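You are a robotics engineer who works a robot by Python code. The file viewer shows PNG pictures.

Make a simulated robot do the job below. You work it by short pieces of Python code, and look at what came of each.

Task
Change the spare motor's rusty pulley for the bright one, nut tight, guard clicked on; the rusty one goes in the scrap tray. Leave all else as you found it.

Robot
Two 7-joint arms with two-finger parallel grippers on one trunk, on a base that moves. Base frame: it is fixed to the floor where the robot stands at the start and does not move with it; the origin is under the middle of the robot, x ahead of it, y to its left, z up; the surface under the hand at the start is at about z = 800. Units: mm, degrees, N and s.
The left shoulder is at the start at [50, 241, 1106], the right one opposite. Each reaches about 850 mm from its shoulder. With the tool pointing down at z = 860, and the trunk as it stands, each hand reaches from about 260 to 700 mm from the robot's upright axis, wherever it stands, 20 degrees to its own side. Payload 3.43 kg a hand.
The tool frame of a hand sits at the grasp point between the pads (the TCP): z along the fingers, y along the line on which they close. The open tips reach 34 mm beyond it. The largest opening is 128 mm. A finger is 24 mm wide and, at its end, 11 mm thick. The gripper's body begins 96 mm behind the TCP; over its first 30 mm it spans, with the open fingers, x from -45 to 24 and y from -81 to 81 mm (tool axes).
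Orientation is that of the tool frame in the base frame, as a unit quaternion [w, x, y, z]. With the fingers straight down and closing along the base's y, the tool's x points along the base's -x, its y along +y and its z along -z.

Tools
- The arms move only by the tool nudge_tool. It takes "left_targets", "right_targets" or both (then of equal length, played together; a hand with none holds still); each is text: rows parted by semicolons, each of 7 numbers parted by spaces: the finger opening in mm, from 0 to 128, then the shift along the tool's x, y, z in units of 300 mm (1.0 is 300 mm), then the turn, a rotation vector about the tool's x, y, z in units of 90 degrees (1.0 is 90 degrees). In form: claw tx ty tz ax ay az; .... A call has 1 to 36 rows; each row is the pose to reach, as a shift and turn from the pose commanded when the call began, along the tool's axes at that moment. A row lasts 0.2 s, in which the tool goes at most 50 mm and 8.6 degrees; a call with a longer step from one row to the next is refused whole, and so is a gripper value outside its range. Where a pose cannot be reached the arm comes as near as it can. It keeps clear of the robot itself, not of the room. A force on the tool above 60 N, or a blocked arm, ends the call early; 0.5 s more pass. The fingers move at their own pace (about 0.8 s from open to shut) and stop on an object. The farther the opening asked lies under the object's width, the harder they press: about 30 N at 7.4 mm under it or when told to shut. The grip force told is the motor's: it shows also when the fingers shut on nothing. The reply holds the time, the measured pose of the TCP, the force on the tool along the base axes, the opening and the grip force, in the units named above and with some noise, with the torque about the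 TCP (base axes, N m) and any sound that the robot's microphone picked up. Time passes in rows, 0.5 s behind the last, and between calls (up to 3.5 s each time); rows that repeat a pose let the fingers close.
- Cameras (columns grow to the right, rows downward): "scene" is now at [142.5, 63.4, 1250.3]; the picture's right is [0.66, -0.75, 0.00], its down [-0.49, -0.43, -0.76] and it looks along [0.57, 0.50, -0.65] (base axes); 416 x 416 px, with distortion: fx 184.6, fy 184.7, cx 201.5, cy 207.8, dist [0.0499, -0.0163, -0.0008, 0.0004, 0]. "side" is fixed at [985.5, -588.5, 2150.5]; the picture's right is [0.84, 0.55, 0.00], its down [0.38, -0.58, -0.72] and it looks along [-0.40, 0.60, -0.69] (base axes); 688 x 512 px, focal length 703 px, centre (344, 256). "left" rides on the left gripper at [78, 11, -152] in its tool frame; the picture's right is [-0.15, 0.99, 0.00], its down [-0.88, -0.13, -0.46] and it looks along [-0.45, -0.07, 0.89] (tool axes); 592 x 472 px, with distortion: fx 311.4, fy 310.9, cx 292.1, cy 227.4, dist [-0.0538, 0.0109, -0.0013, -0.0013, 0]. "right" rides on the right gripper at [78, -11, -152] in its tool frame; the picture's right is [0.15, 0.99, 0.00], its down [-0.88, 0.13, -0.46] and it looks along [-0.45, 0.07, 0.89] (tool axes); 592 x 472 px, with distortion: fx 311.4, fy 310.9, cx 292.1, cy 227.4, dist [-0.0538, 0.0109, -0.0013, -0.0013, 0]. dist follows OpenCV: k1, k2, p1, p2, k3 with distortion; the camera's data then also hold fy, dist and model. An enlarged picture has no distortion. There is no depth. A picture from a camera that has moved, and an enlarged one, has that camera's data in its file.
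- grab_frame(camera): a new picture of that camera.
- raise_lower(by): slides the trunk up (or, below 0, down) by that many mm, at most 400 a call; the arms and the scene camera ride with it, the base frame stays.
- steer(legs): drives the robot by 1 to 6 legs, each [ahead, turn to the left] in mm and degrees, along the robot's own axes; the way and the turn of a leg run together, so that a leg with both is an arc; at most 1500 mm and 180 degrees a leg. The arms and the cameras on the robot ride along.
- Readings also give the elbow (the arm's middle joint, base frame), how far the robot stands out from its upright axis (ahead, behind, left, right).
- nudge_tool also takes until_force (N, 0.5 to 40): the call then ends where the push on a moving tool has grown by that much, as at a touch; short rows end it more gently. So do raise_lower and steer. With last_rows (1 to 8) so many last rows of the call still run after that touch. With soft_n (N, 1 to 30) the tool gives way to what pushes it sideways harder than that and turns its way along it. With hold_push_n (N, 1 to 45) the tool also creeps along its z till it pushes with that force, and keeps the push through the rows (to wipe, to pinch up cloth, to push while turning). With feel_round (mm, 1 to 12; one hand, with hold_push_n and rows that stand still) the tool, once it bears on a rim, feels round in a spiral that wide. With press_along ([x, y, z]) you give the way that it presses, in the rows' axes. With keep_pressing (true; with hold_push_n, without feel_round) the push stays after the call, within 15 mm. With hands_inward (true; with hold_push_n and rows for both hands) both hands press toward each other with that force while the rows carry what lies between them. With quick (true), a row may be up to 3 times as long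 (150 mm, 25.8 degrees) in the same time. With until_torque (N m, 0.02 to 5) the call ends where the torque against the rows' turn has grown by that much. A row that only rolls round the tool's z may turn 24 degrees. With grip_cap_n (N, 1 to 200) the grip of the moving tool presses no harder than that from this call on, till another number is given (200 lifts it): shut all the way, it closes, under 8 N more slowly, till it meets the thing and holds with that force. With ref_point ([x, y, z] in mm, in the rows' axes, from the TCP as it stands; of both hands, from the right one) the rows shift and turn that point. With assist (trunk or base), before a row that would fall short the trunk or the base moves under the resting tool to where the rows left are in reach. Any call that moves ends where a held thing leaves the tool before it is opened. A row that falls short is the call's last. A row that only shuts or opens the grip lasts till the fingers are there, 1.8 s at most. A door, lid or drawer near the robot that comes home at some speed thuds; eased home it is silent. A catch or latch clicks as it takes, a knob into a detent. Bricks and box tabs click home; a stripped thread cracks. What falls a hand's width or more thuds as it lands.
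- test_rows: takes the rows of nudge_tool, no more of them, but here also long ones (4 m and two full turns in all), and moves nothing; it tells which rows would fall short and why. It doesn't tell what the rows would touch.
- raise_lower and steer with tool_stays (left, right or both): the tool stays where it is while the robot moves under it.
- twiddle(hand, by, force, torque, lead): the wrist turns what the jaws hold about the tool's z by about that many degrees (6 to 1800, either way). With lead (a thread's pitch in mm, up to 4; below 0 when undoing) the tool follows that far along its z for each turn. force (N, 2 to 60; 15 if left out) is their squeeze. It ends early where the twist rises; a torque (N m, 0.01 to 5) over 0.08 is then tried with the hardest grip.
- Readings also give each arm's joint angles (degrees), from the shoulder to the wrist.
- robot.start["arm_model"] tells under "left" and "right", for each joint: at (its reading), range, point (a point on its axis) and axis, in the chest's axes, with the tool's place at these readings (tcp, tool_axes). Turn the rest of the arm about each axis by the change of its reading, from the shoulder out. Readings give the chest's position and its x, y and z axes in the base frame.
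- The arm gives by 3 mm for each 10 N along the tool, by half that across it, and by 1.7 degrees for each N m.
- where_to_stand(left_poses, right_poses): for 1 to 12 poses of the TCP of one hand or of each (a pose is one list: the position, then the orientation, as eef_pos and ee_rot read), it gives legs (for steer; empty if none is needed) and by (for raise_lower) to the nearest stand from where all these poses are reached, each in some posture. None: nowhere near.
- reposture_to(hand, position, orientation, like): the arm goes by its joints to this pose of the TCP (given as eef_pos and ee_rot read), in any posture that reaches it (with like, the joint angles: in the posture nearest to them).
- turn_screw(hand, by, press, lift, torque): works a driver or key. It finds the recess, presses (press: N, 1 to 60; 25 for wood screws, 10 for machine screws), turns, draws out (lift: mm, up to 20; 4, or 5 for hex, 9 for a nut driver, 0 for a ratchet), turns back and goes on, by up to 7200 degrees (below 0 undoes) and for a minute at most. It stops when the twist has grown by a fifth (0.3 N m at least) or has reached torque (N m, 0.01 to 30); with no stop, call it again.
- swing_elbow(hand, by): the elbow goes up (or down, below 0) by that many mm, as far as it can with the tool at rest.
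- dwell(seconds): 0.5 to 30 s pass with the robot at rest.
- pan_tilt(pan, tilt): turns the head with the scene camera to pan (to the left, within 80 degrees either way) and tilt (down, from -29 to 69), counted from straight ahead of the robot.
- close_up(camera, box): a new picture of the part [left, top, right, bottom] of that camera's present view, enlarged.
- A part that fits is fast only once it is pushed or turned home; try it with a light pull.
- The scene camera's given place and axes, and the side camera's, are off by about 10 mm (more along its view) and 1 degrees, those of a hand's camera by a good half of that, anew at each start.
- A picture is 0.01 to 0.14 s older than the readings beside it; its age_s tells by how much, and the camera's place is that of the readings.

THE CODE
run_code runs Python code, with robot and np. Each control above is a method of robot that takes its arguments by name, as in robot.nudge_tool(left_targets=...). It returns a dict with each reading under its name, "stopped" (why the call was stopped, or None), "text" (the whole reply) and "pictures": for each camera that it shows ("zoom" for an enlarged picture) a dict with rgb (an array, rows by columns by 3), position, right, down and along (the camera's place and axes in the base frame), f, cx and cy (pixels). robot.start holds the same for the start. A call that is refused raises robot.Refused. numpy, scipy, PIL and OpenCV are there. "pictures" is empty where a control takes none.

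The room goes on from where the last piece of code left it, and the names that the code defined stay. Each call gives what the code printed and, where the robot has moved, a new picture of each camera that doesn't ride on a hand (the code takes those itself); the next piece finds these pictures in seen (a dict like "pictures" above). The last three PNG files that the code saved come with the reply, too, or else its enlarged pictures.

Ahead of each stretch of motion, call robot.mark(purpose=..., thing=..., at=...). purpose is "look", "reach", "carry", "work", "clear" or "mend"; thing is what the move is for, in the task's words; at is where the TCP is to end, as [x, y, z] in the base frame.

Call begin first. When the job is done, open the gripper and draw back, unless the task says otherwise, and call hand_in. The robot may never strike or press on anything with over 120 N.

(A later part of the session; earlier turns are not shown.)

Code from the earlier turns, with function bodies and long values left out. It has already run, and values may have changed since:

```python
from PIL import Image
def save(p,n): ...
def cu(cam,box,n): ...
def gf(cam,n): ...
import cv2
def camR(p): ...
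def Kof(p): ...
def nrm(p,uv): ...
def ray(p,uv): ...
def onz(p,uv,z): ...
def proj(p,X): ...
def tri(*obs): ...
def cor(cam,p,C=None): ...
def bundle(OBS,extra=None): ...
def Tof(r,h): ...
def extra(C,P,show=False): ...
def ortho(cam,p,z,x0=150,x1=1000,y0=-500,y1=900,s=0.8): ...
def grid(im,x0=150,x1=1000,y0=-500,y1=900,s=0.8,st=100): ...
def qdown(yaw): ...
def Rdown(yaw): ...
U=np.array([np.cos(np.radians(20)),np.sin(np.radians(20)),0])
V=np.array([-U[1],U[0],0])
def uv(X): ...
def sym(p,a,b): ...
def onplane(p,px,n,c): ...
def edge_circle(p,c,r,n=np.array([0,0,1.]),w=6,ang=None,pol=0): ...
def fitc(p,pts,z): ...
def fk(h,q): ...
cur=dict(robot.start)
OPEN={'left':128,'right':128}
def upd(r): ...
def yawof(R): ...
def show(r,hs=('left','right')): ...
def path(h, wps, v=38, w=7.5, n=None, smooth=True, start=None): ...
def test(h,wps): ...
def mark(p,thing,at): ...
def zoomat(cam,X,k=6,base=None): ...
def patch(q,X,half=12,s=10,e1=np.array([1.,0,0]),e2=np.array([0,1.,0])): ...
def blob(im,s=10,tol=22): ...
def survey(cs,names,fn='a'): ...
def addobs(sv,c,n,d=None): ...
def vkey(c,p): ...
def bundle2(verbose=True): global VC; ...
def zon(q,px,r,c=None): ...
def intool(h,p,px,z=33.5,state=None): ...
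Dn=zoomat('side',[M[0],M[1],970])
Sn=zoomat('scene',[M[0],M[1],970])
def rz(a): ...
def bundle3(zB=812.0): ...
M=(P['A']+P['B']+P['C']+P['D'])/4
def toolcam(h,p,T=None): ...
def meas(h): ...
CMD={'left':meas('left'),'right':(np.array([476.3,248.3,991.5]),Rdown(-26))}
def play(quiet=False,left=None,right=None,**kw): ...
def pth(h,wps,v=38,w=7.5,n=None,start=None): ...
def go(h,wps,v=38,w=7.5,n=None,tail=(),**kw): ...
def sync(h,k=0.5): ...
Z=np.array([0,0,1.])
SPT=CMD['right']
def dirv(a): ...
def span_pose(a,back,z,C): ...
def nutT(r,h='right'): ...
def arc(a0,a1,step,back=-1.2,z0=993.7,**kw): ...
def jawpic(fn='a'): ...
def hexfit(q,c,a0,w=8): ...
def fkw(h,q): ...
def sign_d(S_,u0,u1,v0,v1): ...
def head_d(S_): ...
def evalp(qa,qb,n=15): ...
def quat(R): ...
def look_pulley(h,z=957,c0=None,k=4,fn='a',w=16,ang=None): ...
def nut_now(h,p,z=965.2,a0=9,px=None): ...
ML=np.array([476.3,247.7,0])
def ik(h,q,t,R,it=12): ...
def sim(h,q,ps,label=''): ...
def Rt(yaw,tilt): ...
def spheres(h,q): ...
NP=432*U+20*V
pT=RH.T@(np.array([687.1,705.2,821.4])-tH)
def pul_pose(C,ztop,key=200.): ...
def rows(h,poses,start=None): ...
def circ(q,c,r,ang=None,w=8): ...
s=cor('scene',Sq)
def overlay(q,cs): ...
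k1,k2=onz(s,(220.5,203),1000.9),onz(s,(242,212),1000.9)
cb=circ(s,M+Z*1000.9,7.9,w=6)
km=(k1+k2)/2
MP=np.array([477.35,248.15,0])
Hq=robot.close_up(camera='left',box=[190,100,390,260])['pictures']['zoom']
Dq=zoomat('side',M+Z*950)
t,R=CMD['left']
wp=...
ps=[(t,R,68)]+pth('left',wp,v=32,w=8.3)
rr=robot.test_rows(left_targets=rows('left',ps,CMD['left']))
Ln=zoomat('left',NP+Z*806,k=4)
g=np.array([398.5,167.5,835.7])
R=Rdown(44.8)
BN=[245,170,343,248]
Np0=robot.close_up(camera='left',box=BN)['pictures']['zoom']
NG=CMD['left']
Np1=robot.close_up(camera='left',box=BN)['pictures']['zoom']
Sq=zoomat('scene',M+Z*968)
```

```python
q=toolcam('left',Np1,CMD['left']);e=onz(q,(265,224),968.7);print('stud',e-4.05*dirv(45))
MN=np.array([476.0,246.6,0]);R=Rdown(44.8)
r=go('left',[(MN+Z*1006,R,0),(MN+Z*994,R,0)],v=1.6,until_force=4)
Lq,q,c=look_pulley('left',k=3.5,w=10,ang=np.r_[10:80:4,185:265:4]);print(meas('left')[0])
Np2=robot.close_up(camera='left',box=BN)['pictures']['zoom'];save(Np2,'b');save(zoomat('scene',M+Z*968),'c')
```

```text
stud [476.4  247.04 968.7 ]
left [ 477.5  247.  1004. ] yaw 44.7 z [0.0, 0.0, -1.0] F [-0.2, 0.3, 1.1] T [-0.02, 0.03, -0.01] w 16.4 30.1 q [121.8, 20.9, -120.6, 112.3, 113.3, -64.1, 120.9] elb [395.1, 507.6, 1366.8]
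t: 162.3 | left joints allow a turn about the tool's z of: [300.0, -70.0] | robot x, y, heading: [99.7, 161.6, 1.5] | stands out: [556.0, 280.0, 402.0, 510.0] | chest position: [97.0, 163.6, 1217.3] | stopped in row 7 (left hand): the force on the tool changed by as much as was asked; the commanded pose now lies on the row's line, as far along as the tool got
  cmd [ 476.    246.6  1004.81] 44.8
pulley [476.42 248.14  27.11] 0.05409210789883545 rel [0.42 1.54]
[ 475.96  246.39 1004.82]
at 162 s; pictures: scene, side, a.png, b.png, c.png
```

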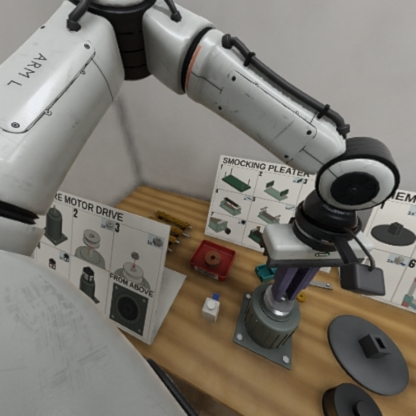

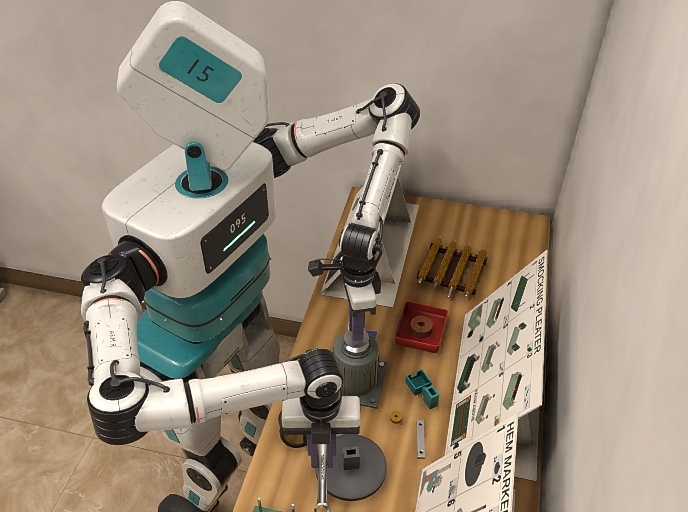

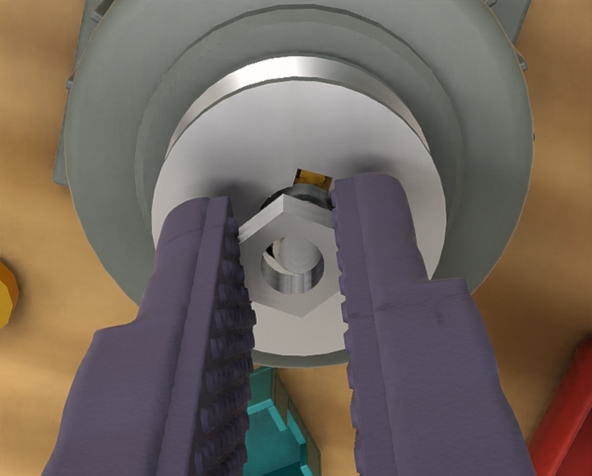

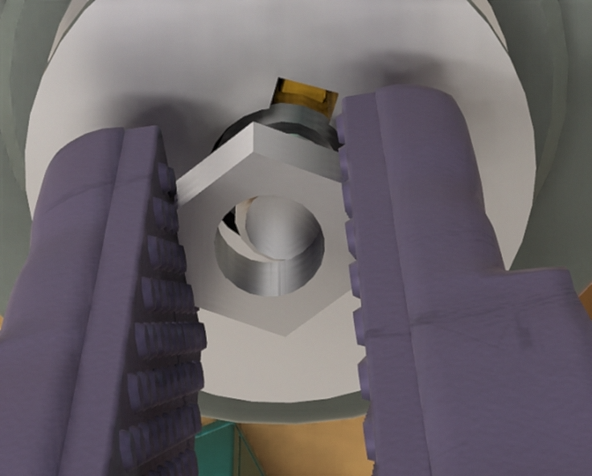

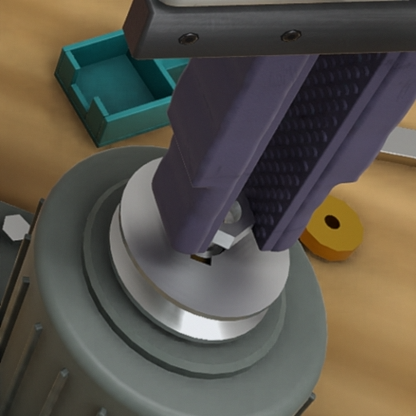

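```python
q=toolcam('left',Np2,CMD['left']);t,R=CMD['left'];zb=t[2]-35.7
e=onz(q,(281,226),zb);cs_=circ(q,e,4.0,np.arange(-70,100,6),w=5);print(e,cs_)
d_=e[:2]-t[:2]-[.2,-.1];print(d_)
MN=np.array([t[0]+d_[0],t[1]+d_[1],0])
r=go('left',[(MN+Z*1005,R,0),(MN+Z*994,R,0)],v=1.2,until_force=6)
Lq,q,c=look_pulley('left',k=3.5,w=10,ang=np.r_[10:80:4,185:265:4]);print(meas('left')[0])
Np2=robot.close_up(camera='left',box=BN)['pictures']['zoom'];save(Np2,'b');save(zoomat('scene',M+Z*968),'c')
```

```text
[476.61 248.34 969.11] [476.27 247.68   4.24   0.05]
[0.41 1.84]
left [475.8 248.4 997.5] yaw 44.7 z [-0.002, -0.001, -1.0] F [-1.0, -0.5, 0.5] T [0.0, 0.02, 0.02] w 16.4 30.2 q [121.0, 21.1, -121.1, 112.6, 112.2, -63.5, 121.2] elb [395.0, 508.8, 1360.5]
t: 165.2 | left joints allow a turn about the tool's z of: [300.0, -70.0] | robot x, y, heading: [99.7, 161.6, 1.5] | stands out: [556.0, 280.0, 403.0, 510.0] | chest position: [97.0, 163.5, 1217.3] | stopped in row 12 (left hand): the force on the tool changed by as much as was asked; the commanded pose now lies on the row's line, as far along as the tool got
  cmd [476.41 248.44 997.98] 44.8
pulley [476.9  248.16  27.15] 0.05169365506504242 rel [ 0.49 -0.28]
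[475.77 247.06 998.01]
at 165 s; pictures: scene, side, a.png, b.png, c.png
```

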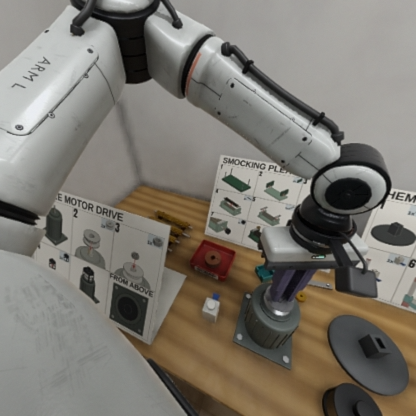

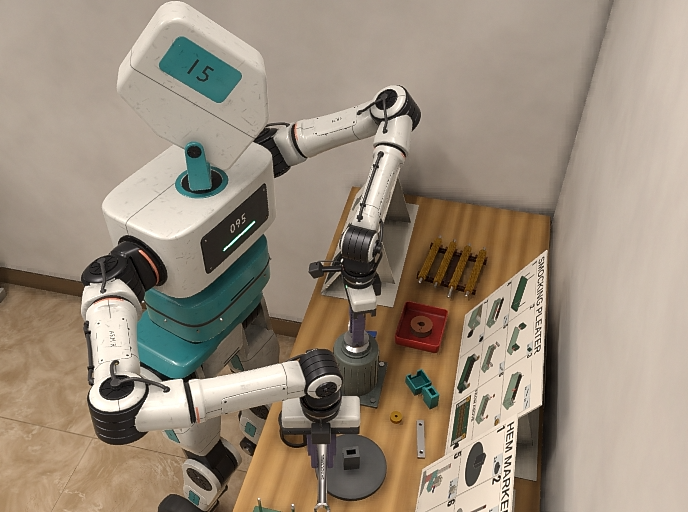

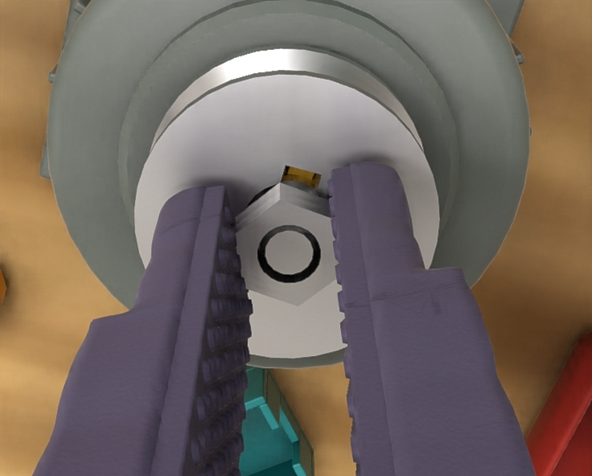

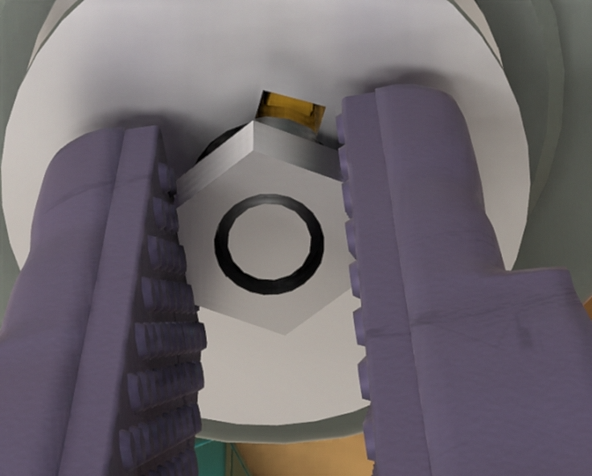

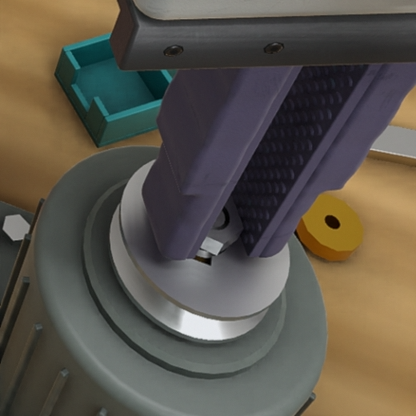

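```python
t,R=CMD['left'];t=np.array([476.3,247.9,t[2]-0.6])
mark('work','nut',ML+Z*993)
r=play(left=[(t-Z*1.5*a/360,R@rz(a),0) for a in np.r_[5,np.arange(15,136,15)]],hold_push_n=5,until_torque=0.25)
CMD['left']=meas('left');print(CMD['left'][0])
Np2=robot.close_up(camera='left',box=BN)['pictures']['zoom'];save(Np2,'a')
if not r['stopped']:
    r=upd(robot.twiddle(hand='left',by=1080,force=15,torque=0.2,lead=1.5));show(r,['left'])
    CMD['left']=meas('left');OPEN['left']=r['left_gripper_width'];print(CMD['left'][0])
    Np3=robot.close_up(camera='left',box=BN)['pictures']['zoom'];save(Np3,'b');save(zoomat('side',M+Z*965),'c')
```

```text
left [476.  247.1 997.2] yaw -90.1 z [0.001, -0.004, -1.0] F [0.4, 1.6, 5.5] T [0.0, 0.06, 0.05] w 16.4 29.8 q [107.0, 26.8, -105.7, 113.0, 101.1, -76.8, -9.0] elb [411.9, 533.4, 1297.3]
t: 167.7 | left joints allow a turn about the tool's z of: [160.0, -210.0] | robot x, y, heading: [99.7, 161.6, 1.5] | stands out: [555.0, 280.0, 426.0, 510.0] | chest position: [96.7, 163.6, 1217.4]
  cmd [476.3  247.9  996.82] -90.2
[476.44 249.09 997.4 ]
left [477.  246.9 991.9] yaw 0.6 z [0.0, -0.002, -1.0] F [0.0, -0.2, 0.3] T [-0.02, -0.01, 0.02] w 27.3 0.0 q [70.0, 24.2, -66.2, 112.8, 78.3, -110.6, 81.6] elb [412.6, 521.0, 1127.2]
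t: 228.0 | robot x, y, heading: [99.7, 161.6, 1.5] | stands out: [556.0, 280.0, 417.0, 510.0] | chest position: [97.1, 163.6, 1217.2] | fingers rolled: 985.0 | strokes: 12 | stopped: the twist at the wrist rose to the torque asked for
[475.82 247.51 992.64]
at 228 s; pictures: scene, side, a.png, b.png, c.png
```

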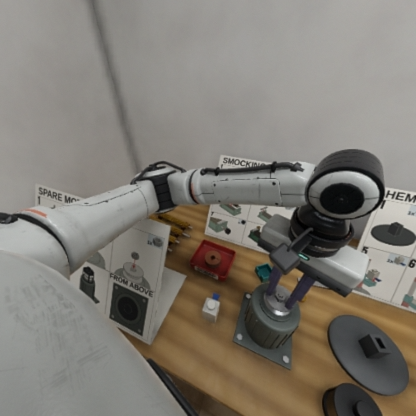

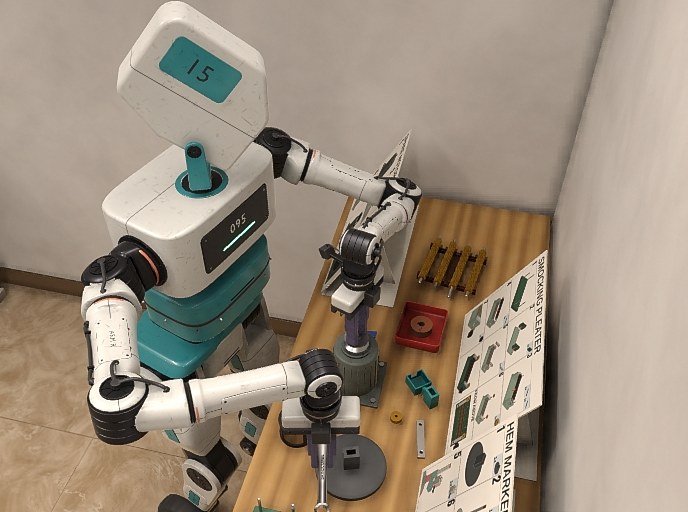

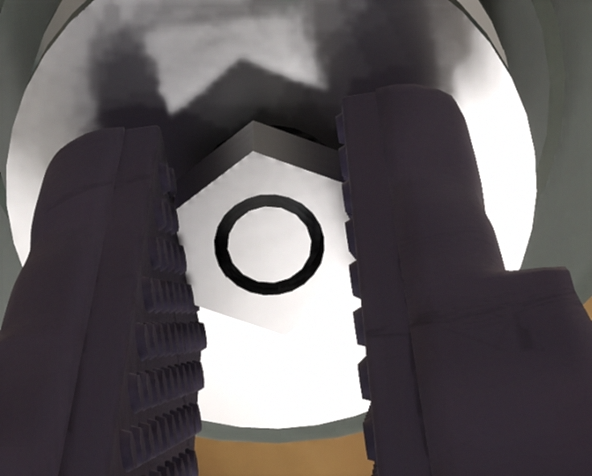

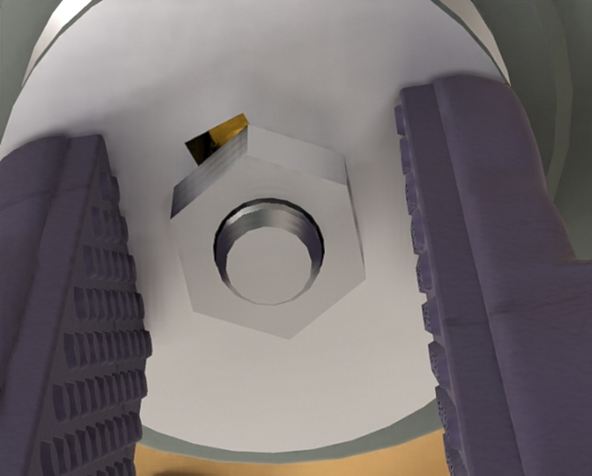

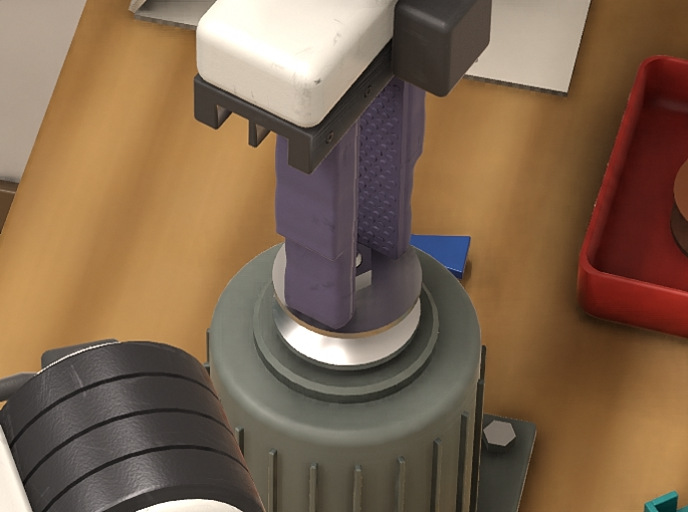

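```python
CH=np.array(cur['chest position'])
print([int(sign_d(x[None],385,532,314,734)) for x in spheres('left',cur['left_joint angles'])][:11])
Dn2=zoomat('side',np.array([474.24,248.54,970]))
A_=patch(cor('side',Dn),np.array([400,480,800.]),half=60,s=4);B_=patch(cor('side',Dn2),np.array([400,480,800.]),half=60,s=4)
Image.fromarray(np.hstack([A_,B_,cv2.absdiff(A_,B_)*3])).save('a.png')
save(zoomat('scene',[385,500,1070],k=3),'b')
q=toolcam('left',Np3,CMD['left']);X=np.array([onz(q,u,965.3) for u in [(247,154),(347,186),(366,279),(290,340),(193,312),(171,219)]]);d=X-X.mean(0)
print(X.mean(0),np.degrees(np.angle(np.exp(6j*np.arctan2(d[:,1],d[:,0])).sum()))/6)
Rs6=robot.close_up(camera='right',box=[210,0,400,152])['pictures']['zoom'];save(Rs6,'c')
```

```text
[164, 113, 67, 30, 3, 44, 74, 114, 157, 202, 248]
[476.12 247.24 965.3 ] 3.4353942507733652
at 228 s; pictures: a.png, b.png, c.png
```

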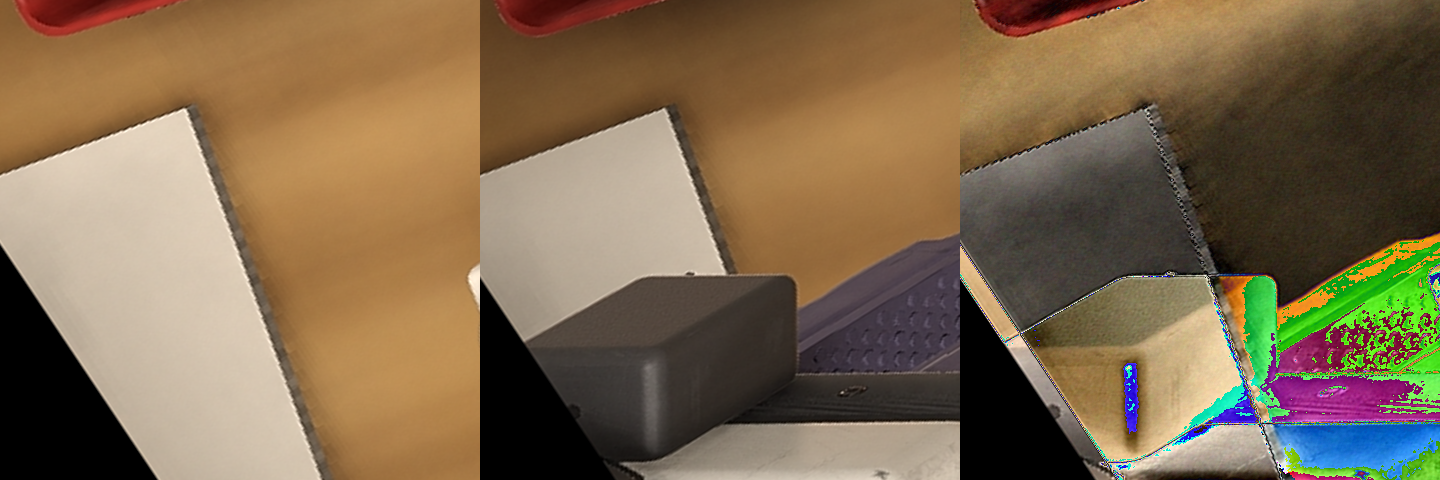

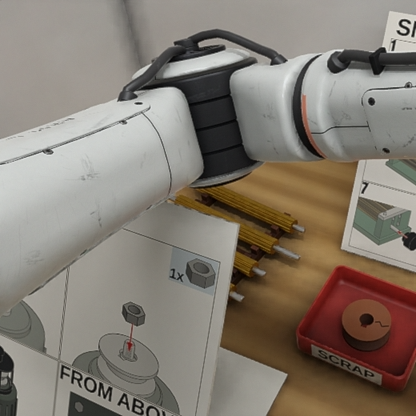

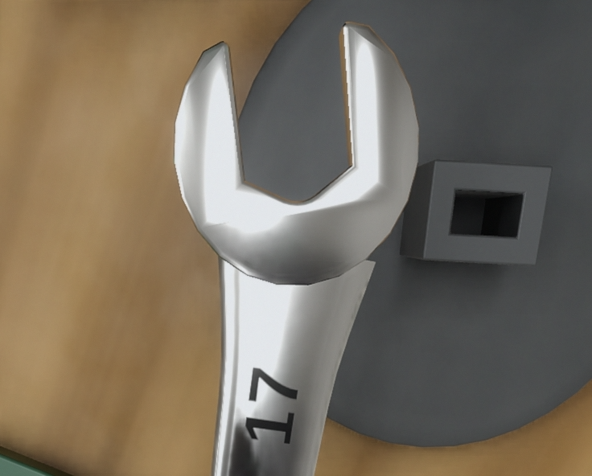

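```python
q=toolcam('right',Rs6)
a1,a2,b1,b2=[onz(q,u,27) for u in [(226,45),(242,182),(343,27),(353,166)]]
jd=(a1-a2)+(b1-b2);jd/=np.linalg.norm(jd);jn=np.array([-jd[1],jd[0],0]);J=(a2+b2)/2+jd*5.1;JA=np.degrees(np.arctan2(jd[1],jd[0]));print(J,JA)
LP=np.array([510,520,1135.])
mark('clear','nut',LP)
r=upd(robot.swing_elbow(hand='left',by=130));show(r,['left']);sync('left',.5)
t,R=CMD['left'];A0=123.4
pl=pth('left',[(t+Z*35,None,28),(t+[8,60,115],None,40),(LP,Rdown(0),60)],v=36)
p,R=span_pose(A0,23,997,M)
pr=[(*CMD['right'],0)]*4+pth('right',[(p-25*dirv(A0)+Z*5,R,0),(p,R,0)],v=28)
n=max(len(pl),len(pr));pl+=[pl[-1]]*(n-len(pl));pr+=[pr[-1]]*(n-len(pr))
print([int(np.linalg.norm((a[0]-b[0])[:2])) for a,b in zip(pl,pr)]);sim('left',cur['left_joint angles'],pl)
rr=robot.test_rows(left_targets=rows('left',pl,CMD['left']),right_targets=rows('right',pr,CMD['right']));print(rr['text']);assert 'every row' in rr['text']
mark('carry','spanner',p)
r=play(left=pl,right=pr);sync('right',.6)
p,s=jawpic('a');Rs7,Ss7=p,s
Image.fromarray(patch(cor('scene',s),M+Z*965.2-12*dirv(A0),half=30,s=14)).save('b.png')
```

```text
[90.3  -3.97 27.  ] -16.063891539643066
left [476.7 246.9 991.8] yaw 0.6 z [0.0, -0.002, -1.0] F [-0.4, -0.3, -0.4] T [0.01, 0.01, 0.0] w 27.3 0.1 q [97.2, 28.2, -96.0, 112.9, 94.9, -85.1, 83.1] elb [417.2, 543.6, 1250.7]
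t: 229.3 | robot x, y, heading: [99.7, 161.6, 1.5] | stands out: [556.0, 280.0, 428.0, 510.0] | chest position: [97.0, 163.6, 1217.2]
  sync [-0.3   0.03 -0.09] [-0.02 -0.   -0.01]
[318, 321, 339, 364, 375, 375, 378, 385, 397, 412, 410, 387, 376]
 q [ 110.   64.  -87.  102.  103. -109.   38.] elbow [ 276.  680. 1270.] sign 100 pleater 220 wall 244 body 94 err 0.0
every row is in reach
left [ 511.7  521.  1135.5] yaw -0.0 z [-0.002, 0.002, -1.0] F [0.4, -0.5, 0.2] T [-0.01, -0.02, -0.01] w 58.2 0.1 q [109.0, 63.9, -85.8, 101.3, 102.8, -109.2, 38.2] elb [276.7, 680.7, 1267.2]
right [522.  143.8 997.1] yaw -72.3 z [0.002, 0.003, -1.0] F [0.6, -0.2, -1.5] T [-0.01, -0.04, 0.02] w 17.3 29.8 q [101.2, 18.2, -100.3, 98.9, -80.5, 81.7, -26.9] elb [451.2, -145.5, 1271.8]
t: 232.4 | left joints allow a turn about the tool's z of: [210.0, -130.0] | right joints allow a turn about the tool's z of: [230.0, -140.0] | robot x, y, heading: [99.7, 161.6, 1.5] | stands out: [491.0, 280.0, 574.0, 377.0] | chest position: [97.1, 163.6, 1217.4]
  cmd [ 510.  520. 1135.] -0.0
  cmd [519.53 143.43 997.  ] -72.7
  sync [ 1.52  0.42 -0.3 ] [ 0.24 -0.11  0.25]
at 232 s; pictures: scene, side, a.png, b.png
```

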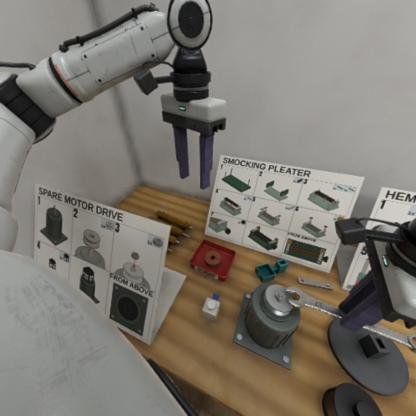

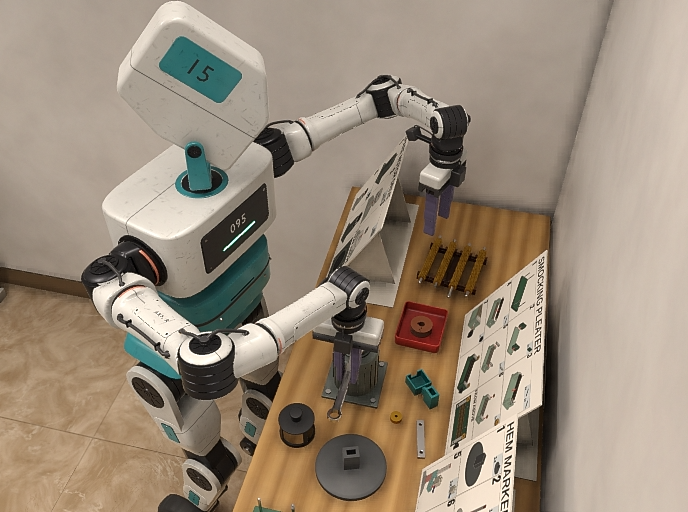

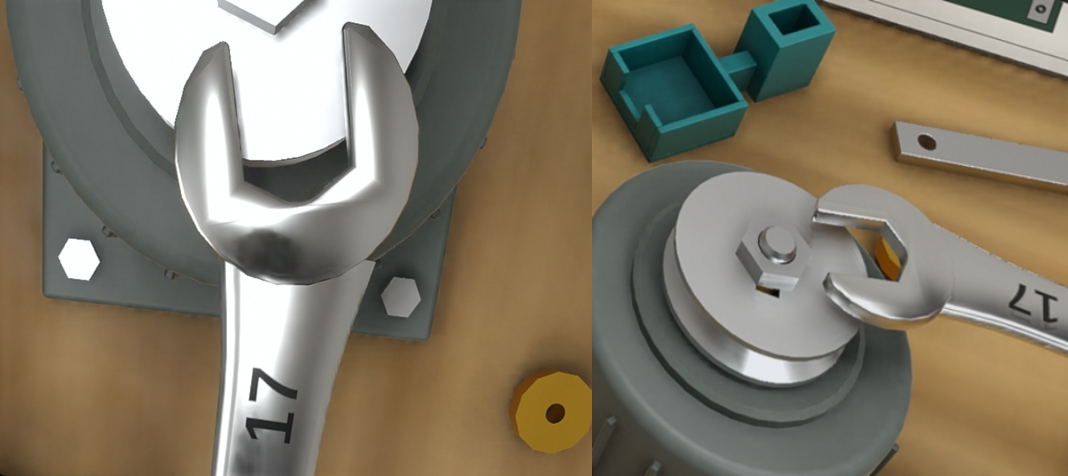

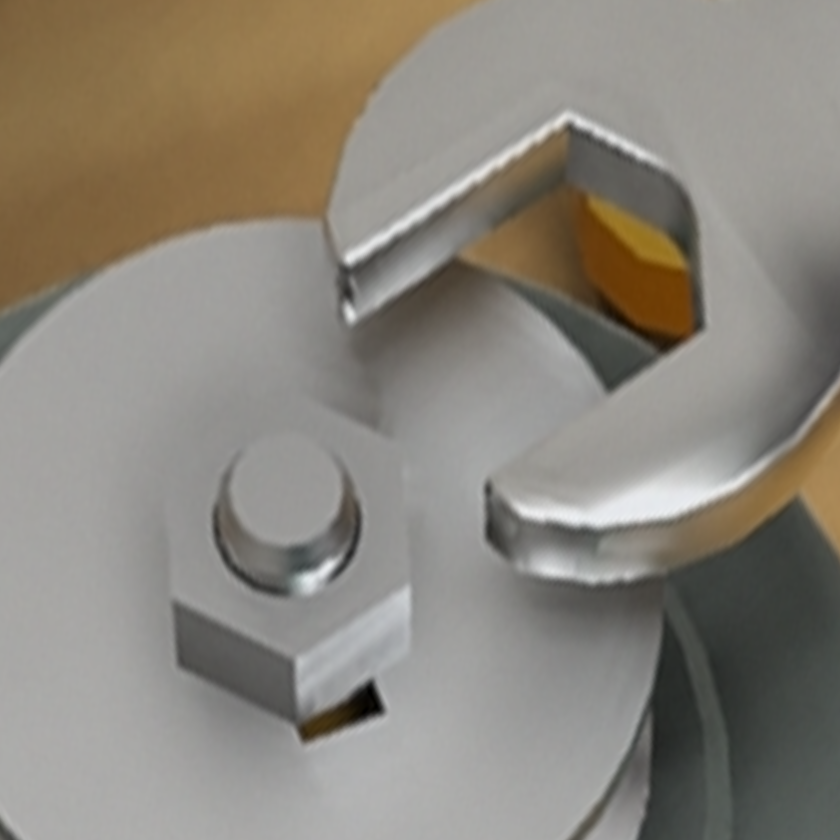

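```python
q=toolcam('right',Rs7,CMD['right']);jd_=dirv(A0);jn_=dirv(A0+90)
c1=onz(q,(275,27),965);c2=onz(q,(275,35),957);print((c1-M)@jd_,(c1-M)@jn_,(c2-M)@jd_,(c2-M)@jn_)
X,e=tri((q,(353,166)),(cor('scene',Ss7),((886-592)*416/476,221*416/476)));print(X,e)
MS=M+((c1-M)@jn_)*jn_
mark('work','nut',span_pose(A0,0,993.7,MS)[0])
r=go('right',[(*span_pose(A0,20,993.7,MS),0),(*span_pose(A0,-2,993.7,MS),0)],v=3.2,until_force=6)
Rs7,Ss7=jawpic('a')
```

```text
-7.651574078759499 0.3779418881583077 -7.473944301715512 0.17478040164647124
[499.57 228.12 972.41] [1.09 1.09]
right [506.4 162.4 994. ] yaw -72.8 z [-0.003, -0.01, -1.0] F [1.9, -2.0, -0.9] T [-0.08, -0.05, -0.05] w 17.3 30.3 q [100.9, 14.7, -100.1, 98.7, -80.5, 81.8, -23.2] elb [454.5, -130.0, 1272.5]
t: 234.7 | right joints allow a turn about the tool's z of: [200.0, -150.0] | robot x, y, heading: [99.7, 161.6, 1.5] | stands out: [478.0, 280.0, 574.0, 356.0] | chest position: [97.3, 163.3, 1217.3]
  cmd [505.45 164.09 993.7 ] -72.7
at 235 s; pictures: scene, side, a.png
```

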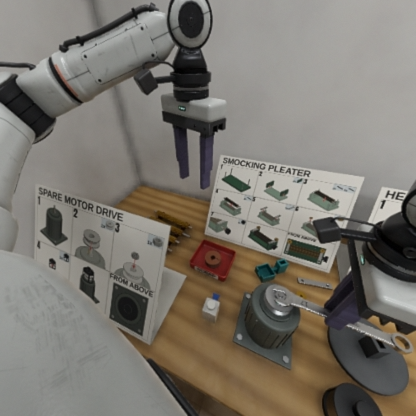

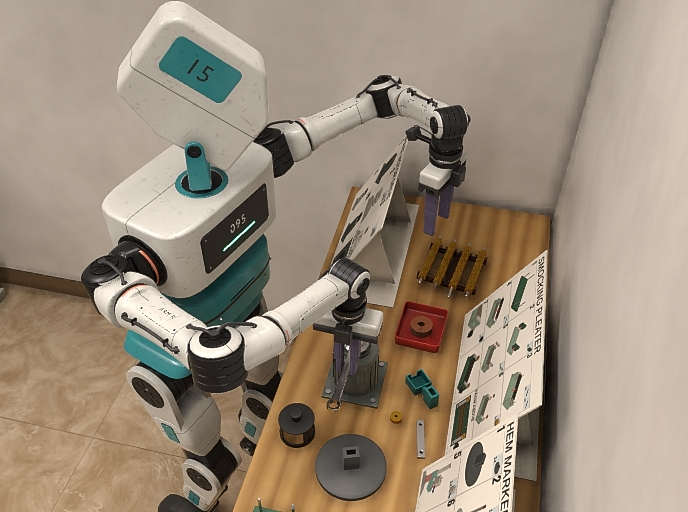

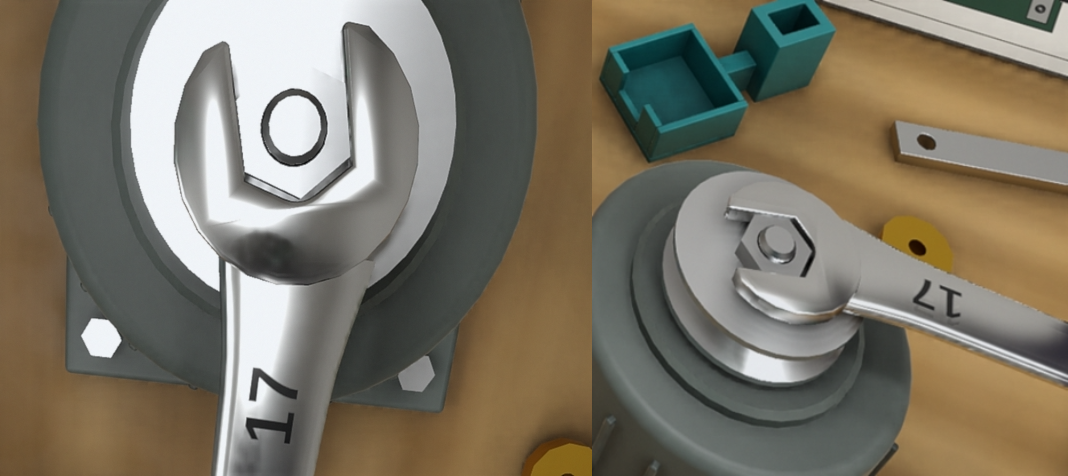

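```python
ZS=991.2
r=go('right',[(*span_pose(A0,-1.5,ZS,MS),0)],v=2,until_force=6)
r=arc(A0,A0-24,2.5,z0=ZS,until_force=12);jawpic('a')
```

```text
right [506.8 162.3 991.9] yaw -72.8 z [-0.005, -0.006, -1.0] F [1.2, -2.3, -0.2] T [0.01, 0.01, -0.04] w 17.3 30.1 q [100.7, 14.8, -100.2, 98.7, -80.7, 81.5, -23.4] elb [455.7, -133.4, 1272.1]
t: 235.6 | right joints allow a turn about the tool's z of: [200.0, -150.0] | robot x, y, heading: [99.7, 161.6, 1.5] | stands out: [478.0, 280.0, 574.0, 357.0] | chest position: [97.1, 163.3, 1217.4]
  cmd [505.73 163.67 991.2 ] -72.7
right [471.5 157.4 991.3] yaw -95.4 z [0.008, -0.006, -1.0] F [7.2, -0.3, -1.0] T [-0.03, -0.26, 0.52] w 17.0 30.5 q [102.4, 16.2, -101.0, 107.1, -81.2, 79.8, 6.1] elb [452.3, -137.4, 1277.9]
t: 238.0 | right joints allow a turn about the tool's z of: [200.0, -180.0] | robot x, y, heading: [99.7, 161.6, 1.5] | stands out: [473.0, 280.0, 574.0, 364.0] | chest position: [98.5, 163.7, 1216.8]
  cmd [469.12 158.47 991.2 ] -96.7
  a 99.4 torque at nut 1.17
at 238 s; pictures: scene, side, a.png
```

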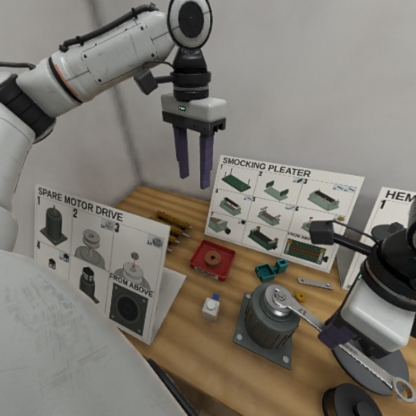

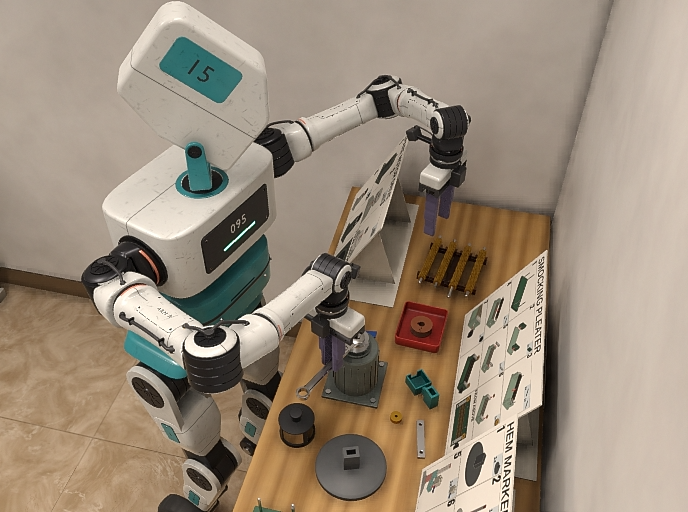

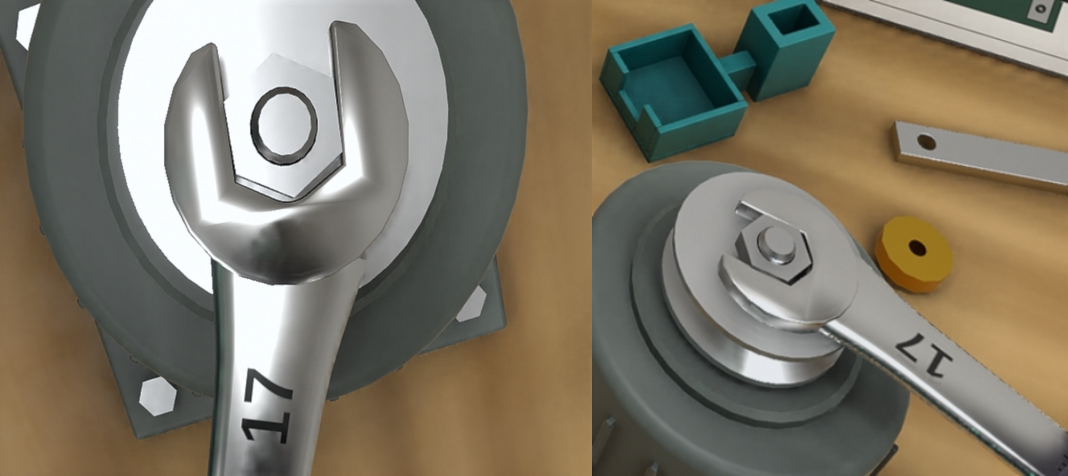

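```python
r=arc(A0-24,A0-32,1.6,z0=ZS,until_force=7);Rs8,Ss8=jawpic('a')
Image.fromarray(patch(cor('scene',Ss8),M+Z*965.2,half=18,s=20)).save('b.png')
```

```text
right [471.4 158.6 991.4] yaw -97.5 z [0.028, -0.008, -1.0] F [3.8, -0.9, -1.5] T [-0.12, -0.12, 0.64] w 17.9 30.5 q [102.7, 16.1, -101.1, 108.3, -82.2, 79.5, 9.6] elb [452.9, -136.9, 1283.5]
t: 239.3 | right joints allow a turn about the tool's z of: [200.0, -180.0] | robot x, y, heading: [99.5, 161.6, 1.5] | stands out: [473.0, 280.0, 574.0, 364.0] | chest position: [98.2, 163.7, 1216.8] | stopped in row 4 (right hand): the force on the tool changed by as much as was asked; the commanded pose now lies on the row's line, as far along as the tool got
  cmd [468.01 158.57 991.2 ] -97.4
  a 91.4 torque at nut 0.98
at 239 s; pictures: scene, side, a.png, b.png
```

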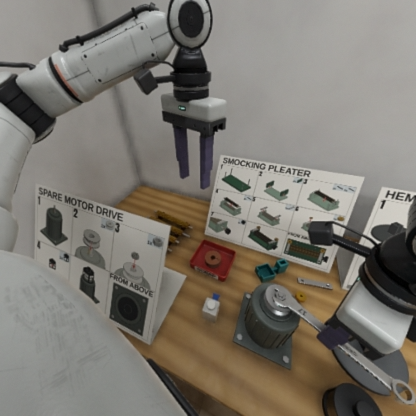

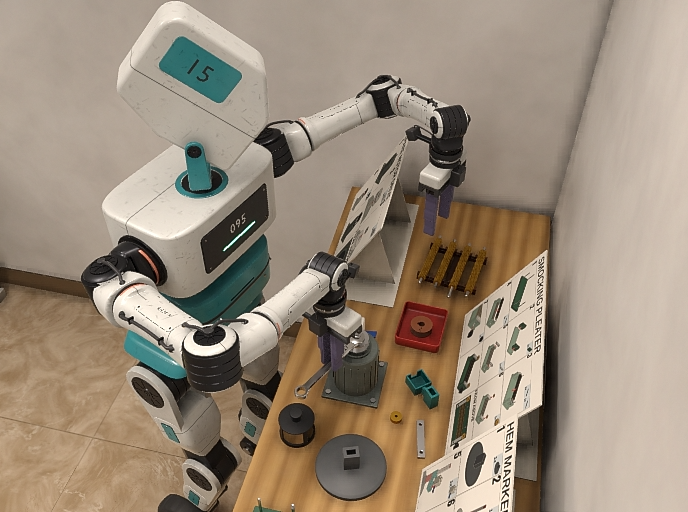

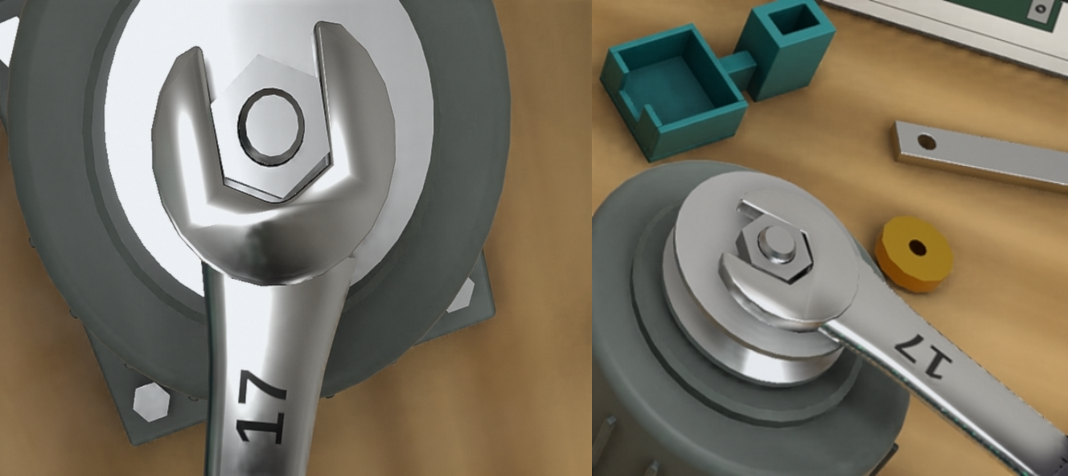

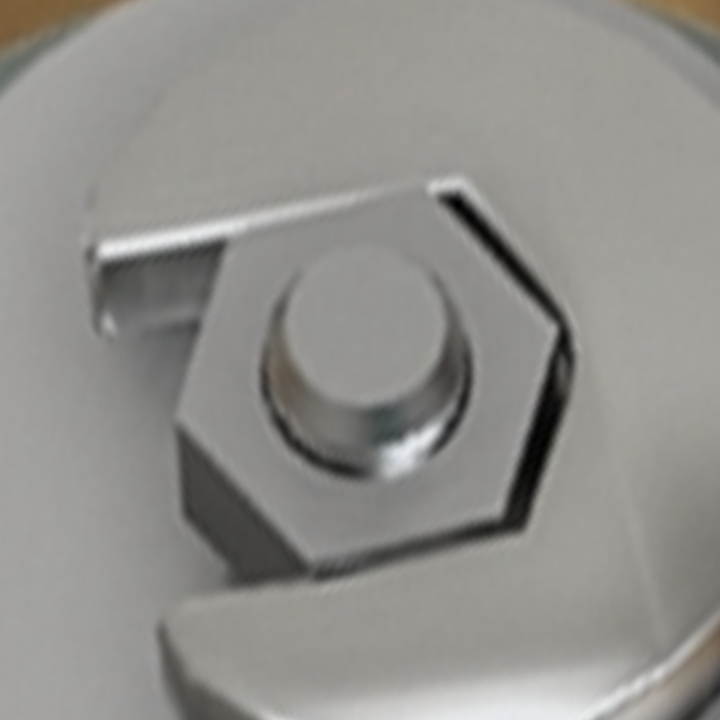

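```python
t,R=meas('right');CMD['right']=(t+[-0.8,0.1,0],rz(-1.1)@R);print(CMD['right'][0],span_pose(102,-0.5,ZS+.5,MS)[0])
mark('clear','nut',span_pose(102.5,26,998,MS)[0])
r=go('right',[(*span_pose(102,0,ZS+.6,MS),0)],v=2,w=1.5)
jawpic('a')
if abs(nutT(r))<0.5:
    r=go('right',[(*span_pose(102.5,10,ZS+2,MS),0),(*span_pose(102.5,26,998,MS),0)],v=7,until_force=8);sync('right',.8)
    Rs9,Ss9=jawpic('b')
    Image.fromarray(np.hstack([patch(cor('scene',s_),M+Z*965.2,half=16,s=16) for s_ in (Ss8,Ss9,Sn)])).save('c.png')
```

```text
[470.64 159.39 991.61] [473.31 157.57 991.7 ]
right [473.5 157.3 992. ] yaw -94.6 z [-0.008, 0.0, -1.0] F [2.2, 0.9, -1.6] T [-0.01, -0.07, -0.18] w 17.2 29.9 q [101.9, 16.8, -100.4, 106.6, -80.5, 80.1, 4.3] elb [450.7, -138.4, 1276.8]
t: 240.6 | right joints allow a turn about the tool's z of: [170.0, -170.0] | robot x, y, heading: [99.7, 161.6, 1.5] | stands out: [473.0, 280.0, 574.0, 367.0] | chest position: [98.2, 163.8, 1216.8]
  cmd [473.41 157.08 991.8 ] -94.1
right [478.3 129.  998.6] yaw -93.9 z [-0.007, 0.002, -1.0] F [0.0, -0.2, -0.2] T [-0.01, -0.02, -0.04] w 17.2 30.2 q [102.5, 21.8, -100.3, 109.2, -80.4, 80.9, 1.0] elb [444.9, -164.3, 1278.7]
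t: 242.1 | right joints allow a turn about the tool's z of: [200.0, -170.0] | robot x, y, heading: [99.7, 161.6, 1.5] | stands out: [473.0, 280.0, 574.0, 396.0] | chest position: [98.3, 162.4, 1218.2]
  cmd [479.83 131.68 998.  ] -93.6
  sync [-1.8  -1.39  0.74] [ 0.15  0.45 -0.33]
at 242 s; pictures: scene, side, a.png, b.png, c.png
```

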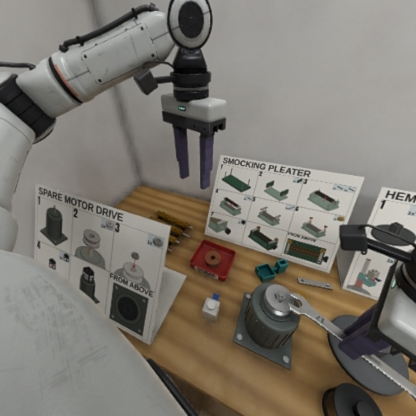

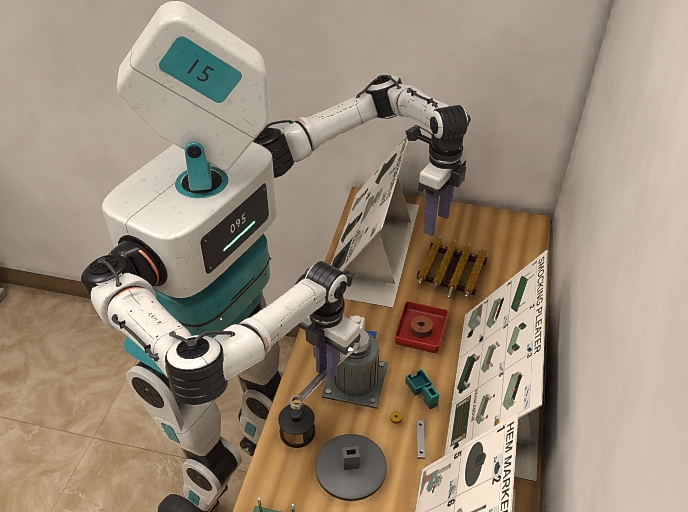

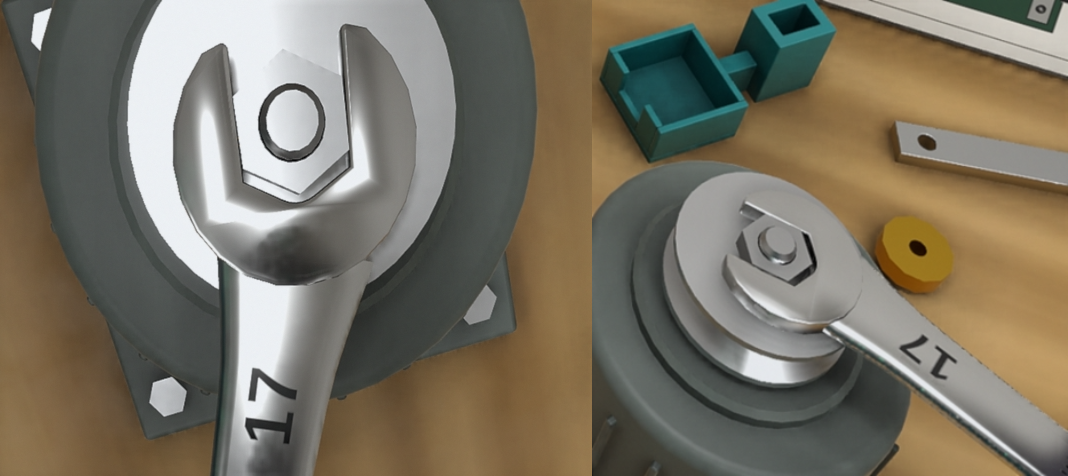

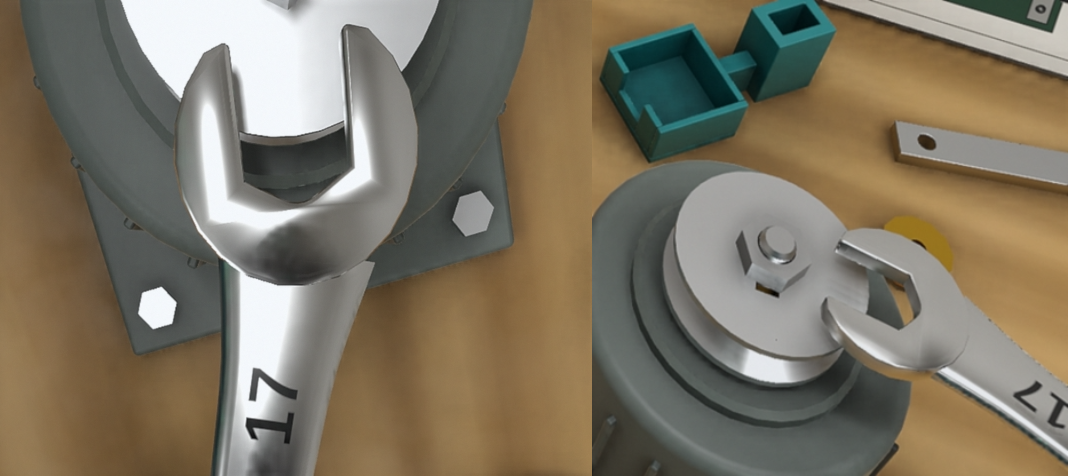

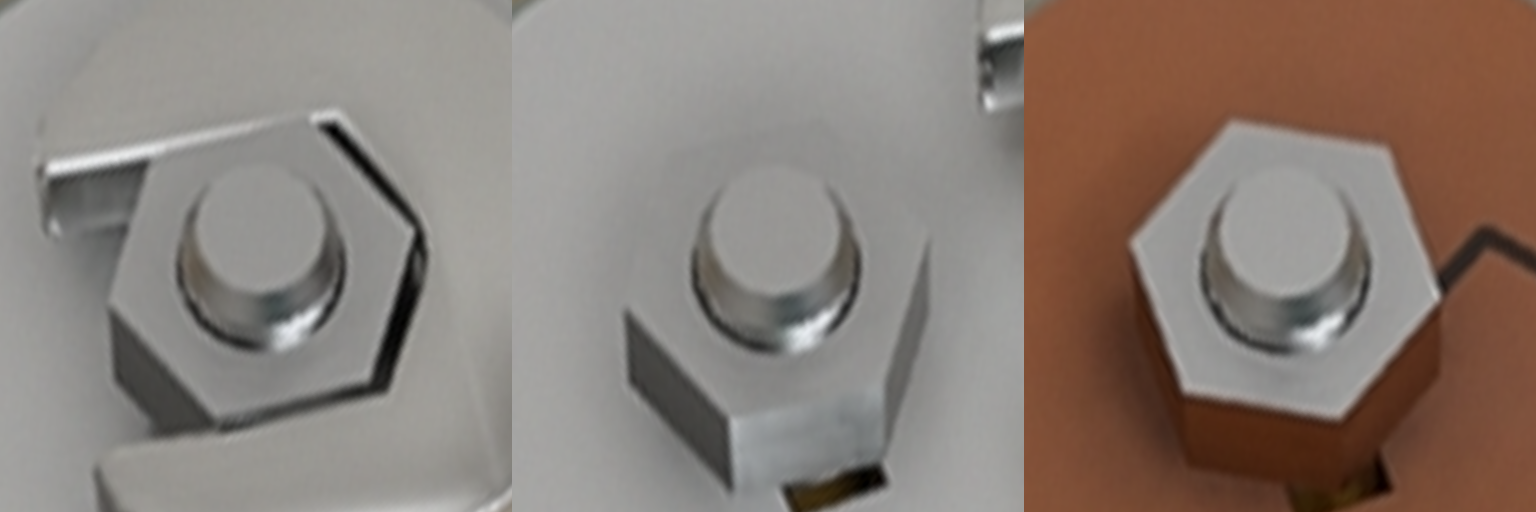

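```python
t,R=CMD['right'];ts,Rs_=SPT
mark('carry','spanner',ts)
r=go('right',[(t+[45,-70,2],Rdown(-88),0),(ts-25*U+40*V+Z*120,Rdown(-72),0),(ts+Z*70,Rs_,0),(ts+Z*10,Rs_,0)],v=34)
gf('right','a')
r=go('right',[(ts-Z*3,Rs_,0)],v=2.5,until_force=4)
gf('right','b');
```

```text
right [ 707.1 -136.9  843.1] yaw -70.5 z [-0.007, -0.003, -1.0] F [0.5, 0.1, -0.5] T [-0.02, 0.01, 0.03] w 17.2 29.9 q [80.8, 30.4, -102.5, 47.6, -84.3, 72.4, -90.8] elb [429.5, -209.8, 1168.3]
t: 245.5 | right joints allow a turn about the tool's z of: [260.0, -80.0] | robot x, y, heading: [99.7, 161.6, 1.5] | stands out: [671.0, 280.0, 574.0, 443.0] | chest position: [98.4, 162.4, 1218.1]
  cmd [ 706.34 -136.66  844.47] -70.3
right [ 706.3 -136.1  835.2] yaw -70.5 z [-0.007, -0.003, -1.0] F [-0.1, 1.5, 0.4] T [-0.02, -0.01, -0.05] w 17.2 29.9 q [79.9, 29.8, -102.4, 46.6, -84.3, 71.7, -91.2] elb [434.2, -208.2, 1167.5]
t: 247.4 | right joints allow a turn about the tool's z of: [260.0, -80.0] | robot x, y, heading: [99.7, 161.6, 1.5] | stands out: [670.0, 280.0, 574.0, 440.0] | chest position: [98.2, 162.5, 1218.0] | stopped in row 7 (right hand): the force on the tool changed by as much as was asked; the commanded pose now lies on the row's line, as far along as the tool got
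  cmd [ 706.34 -136.66  833.85] -70.3
at 247 s; pictures: scene, side, a.png, b.png
```

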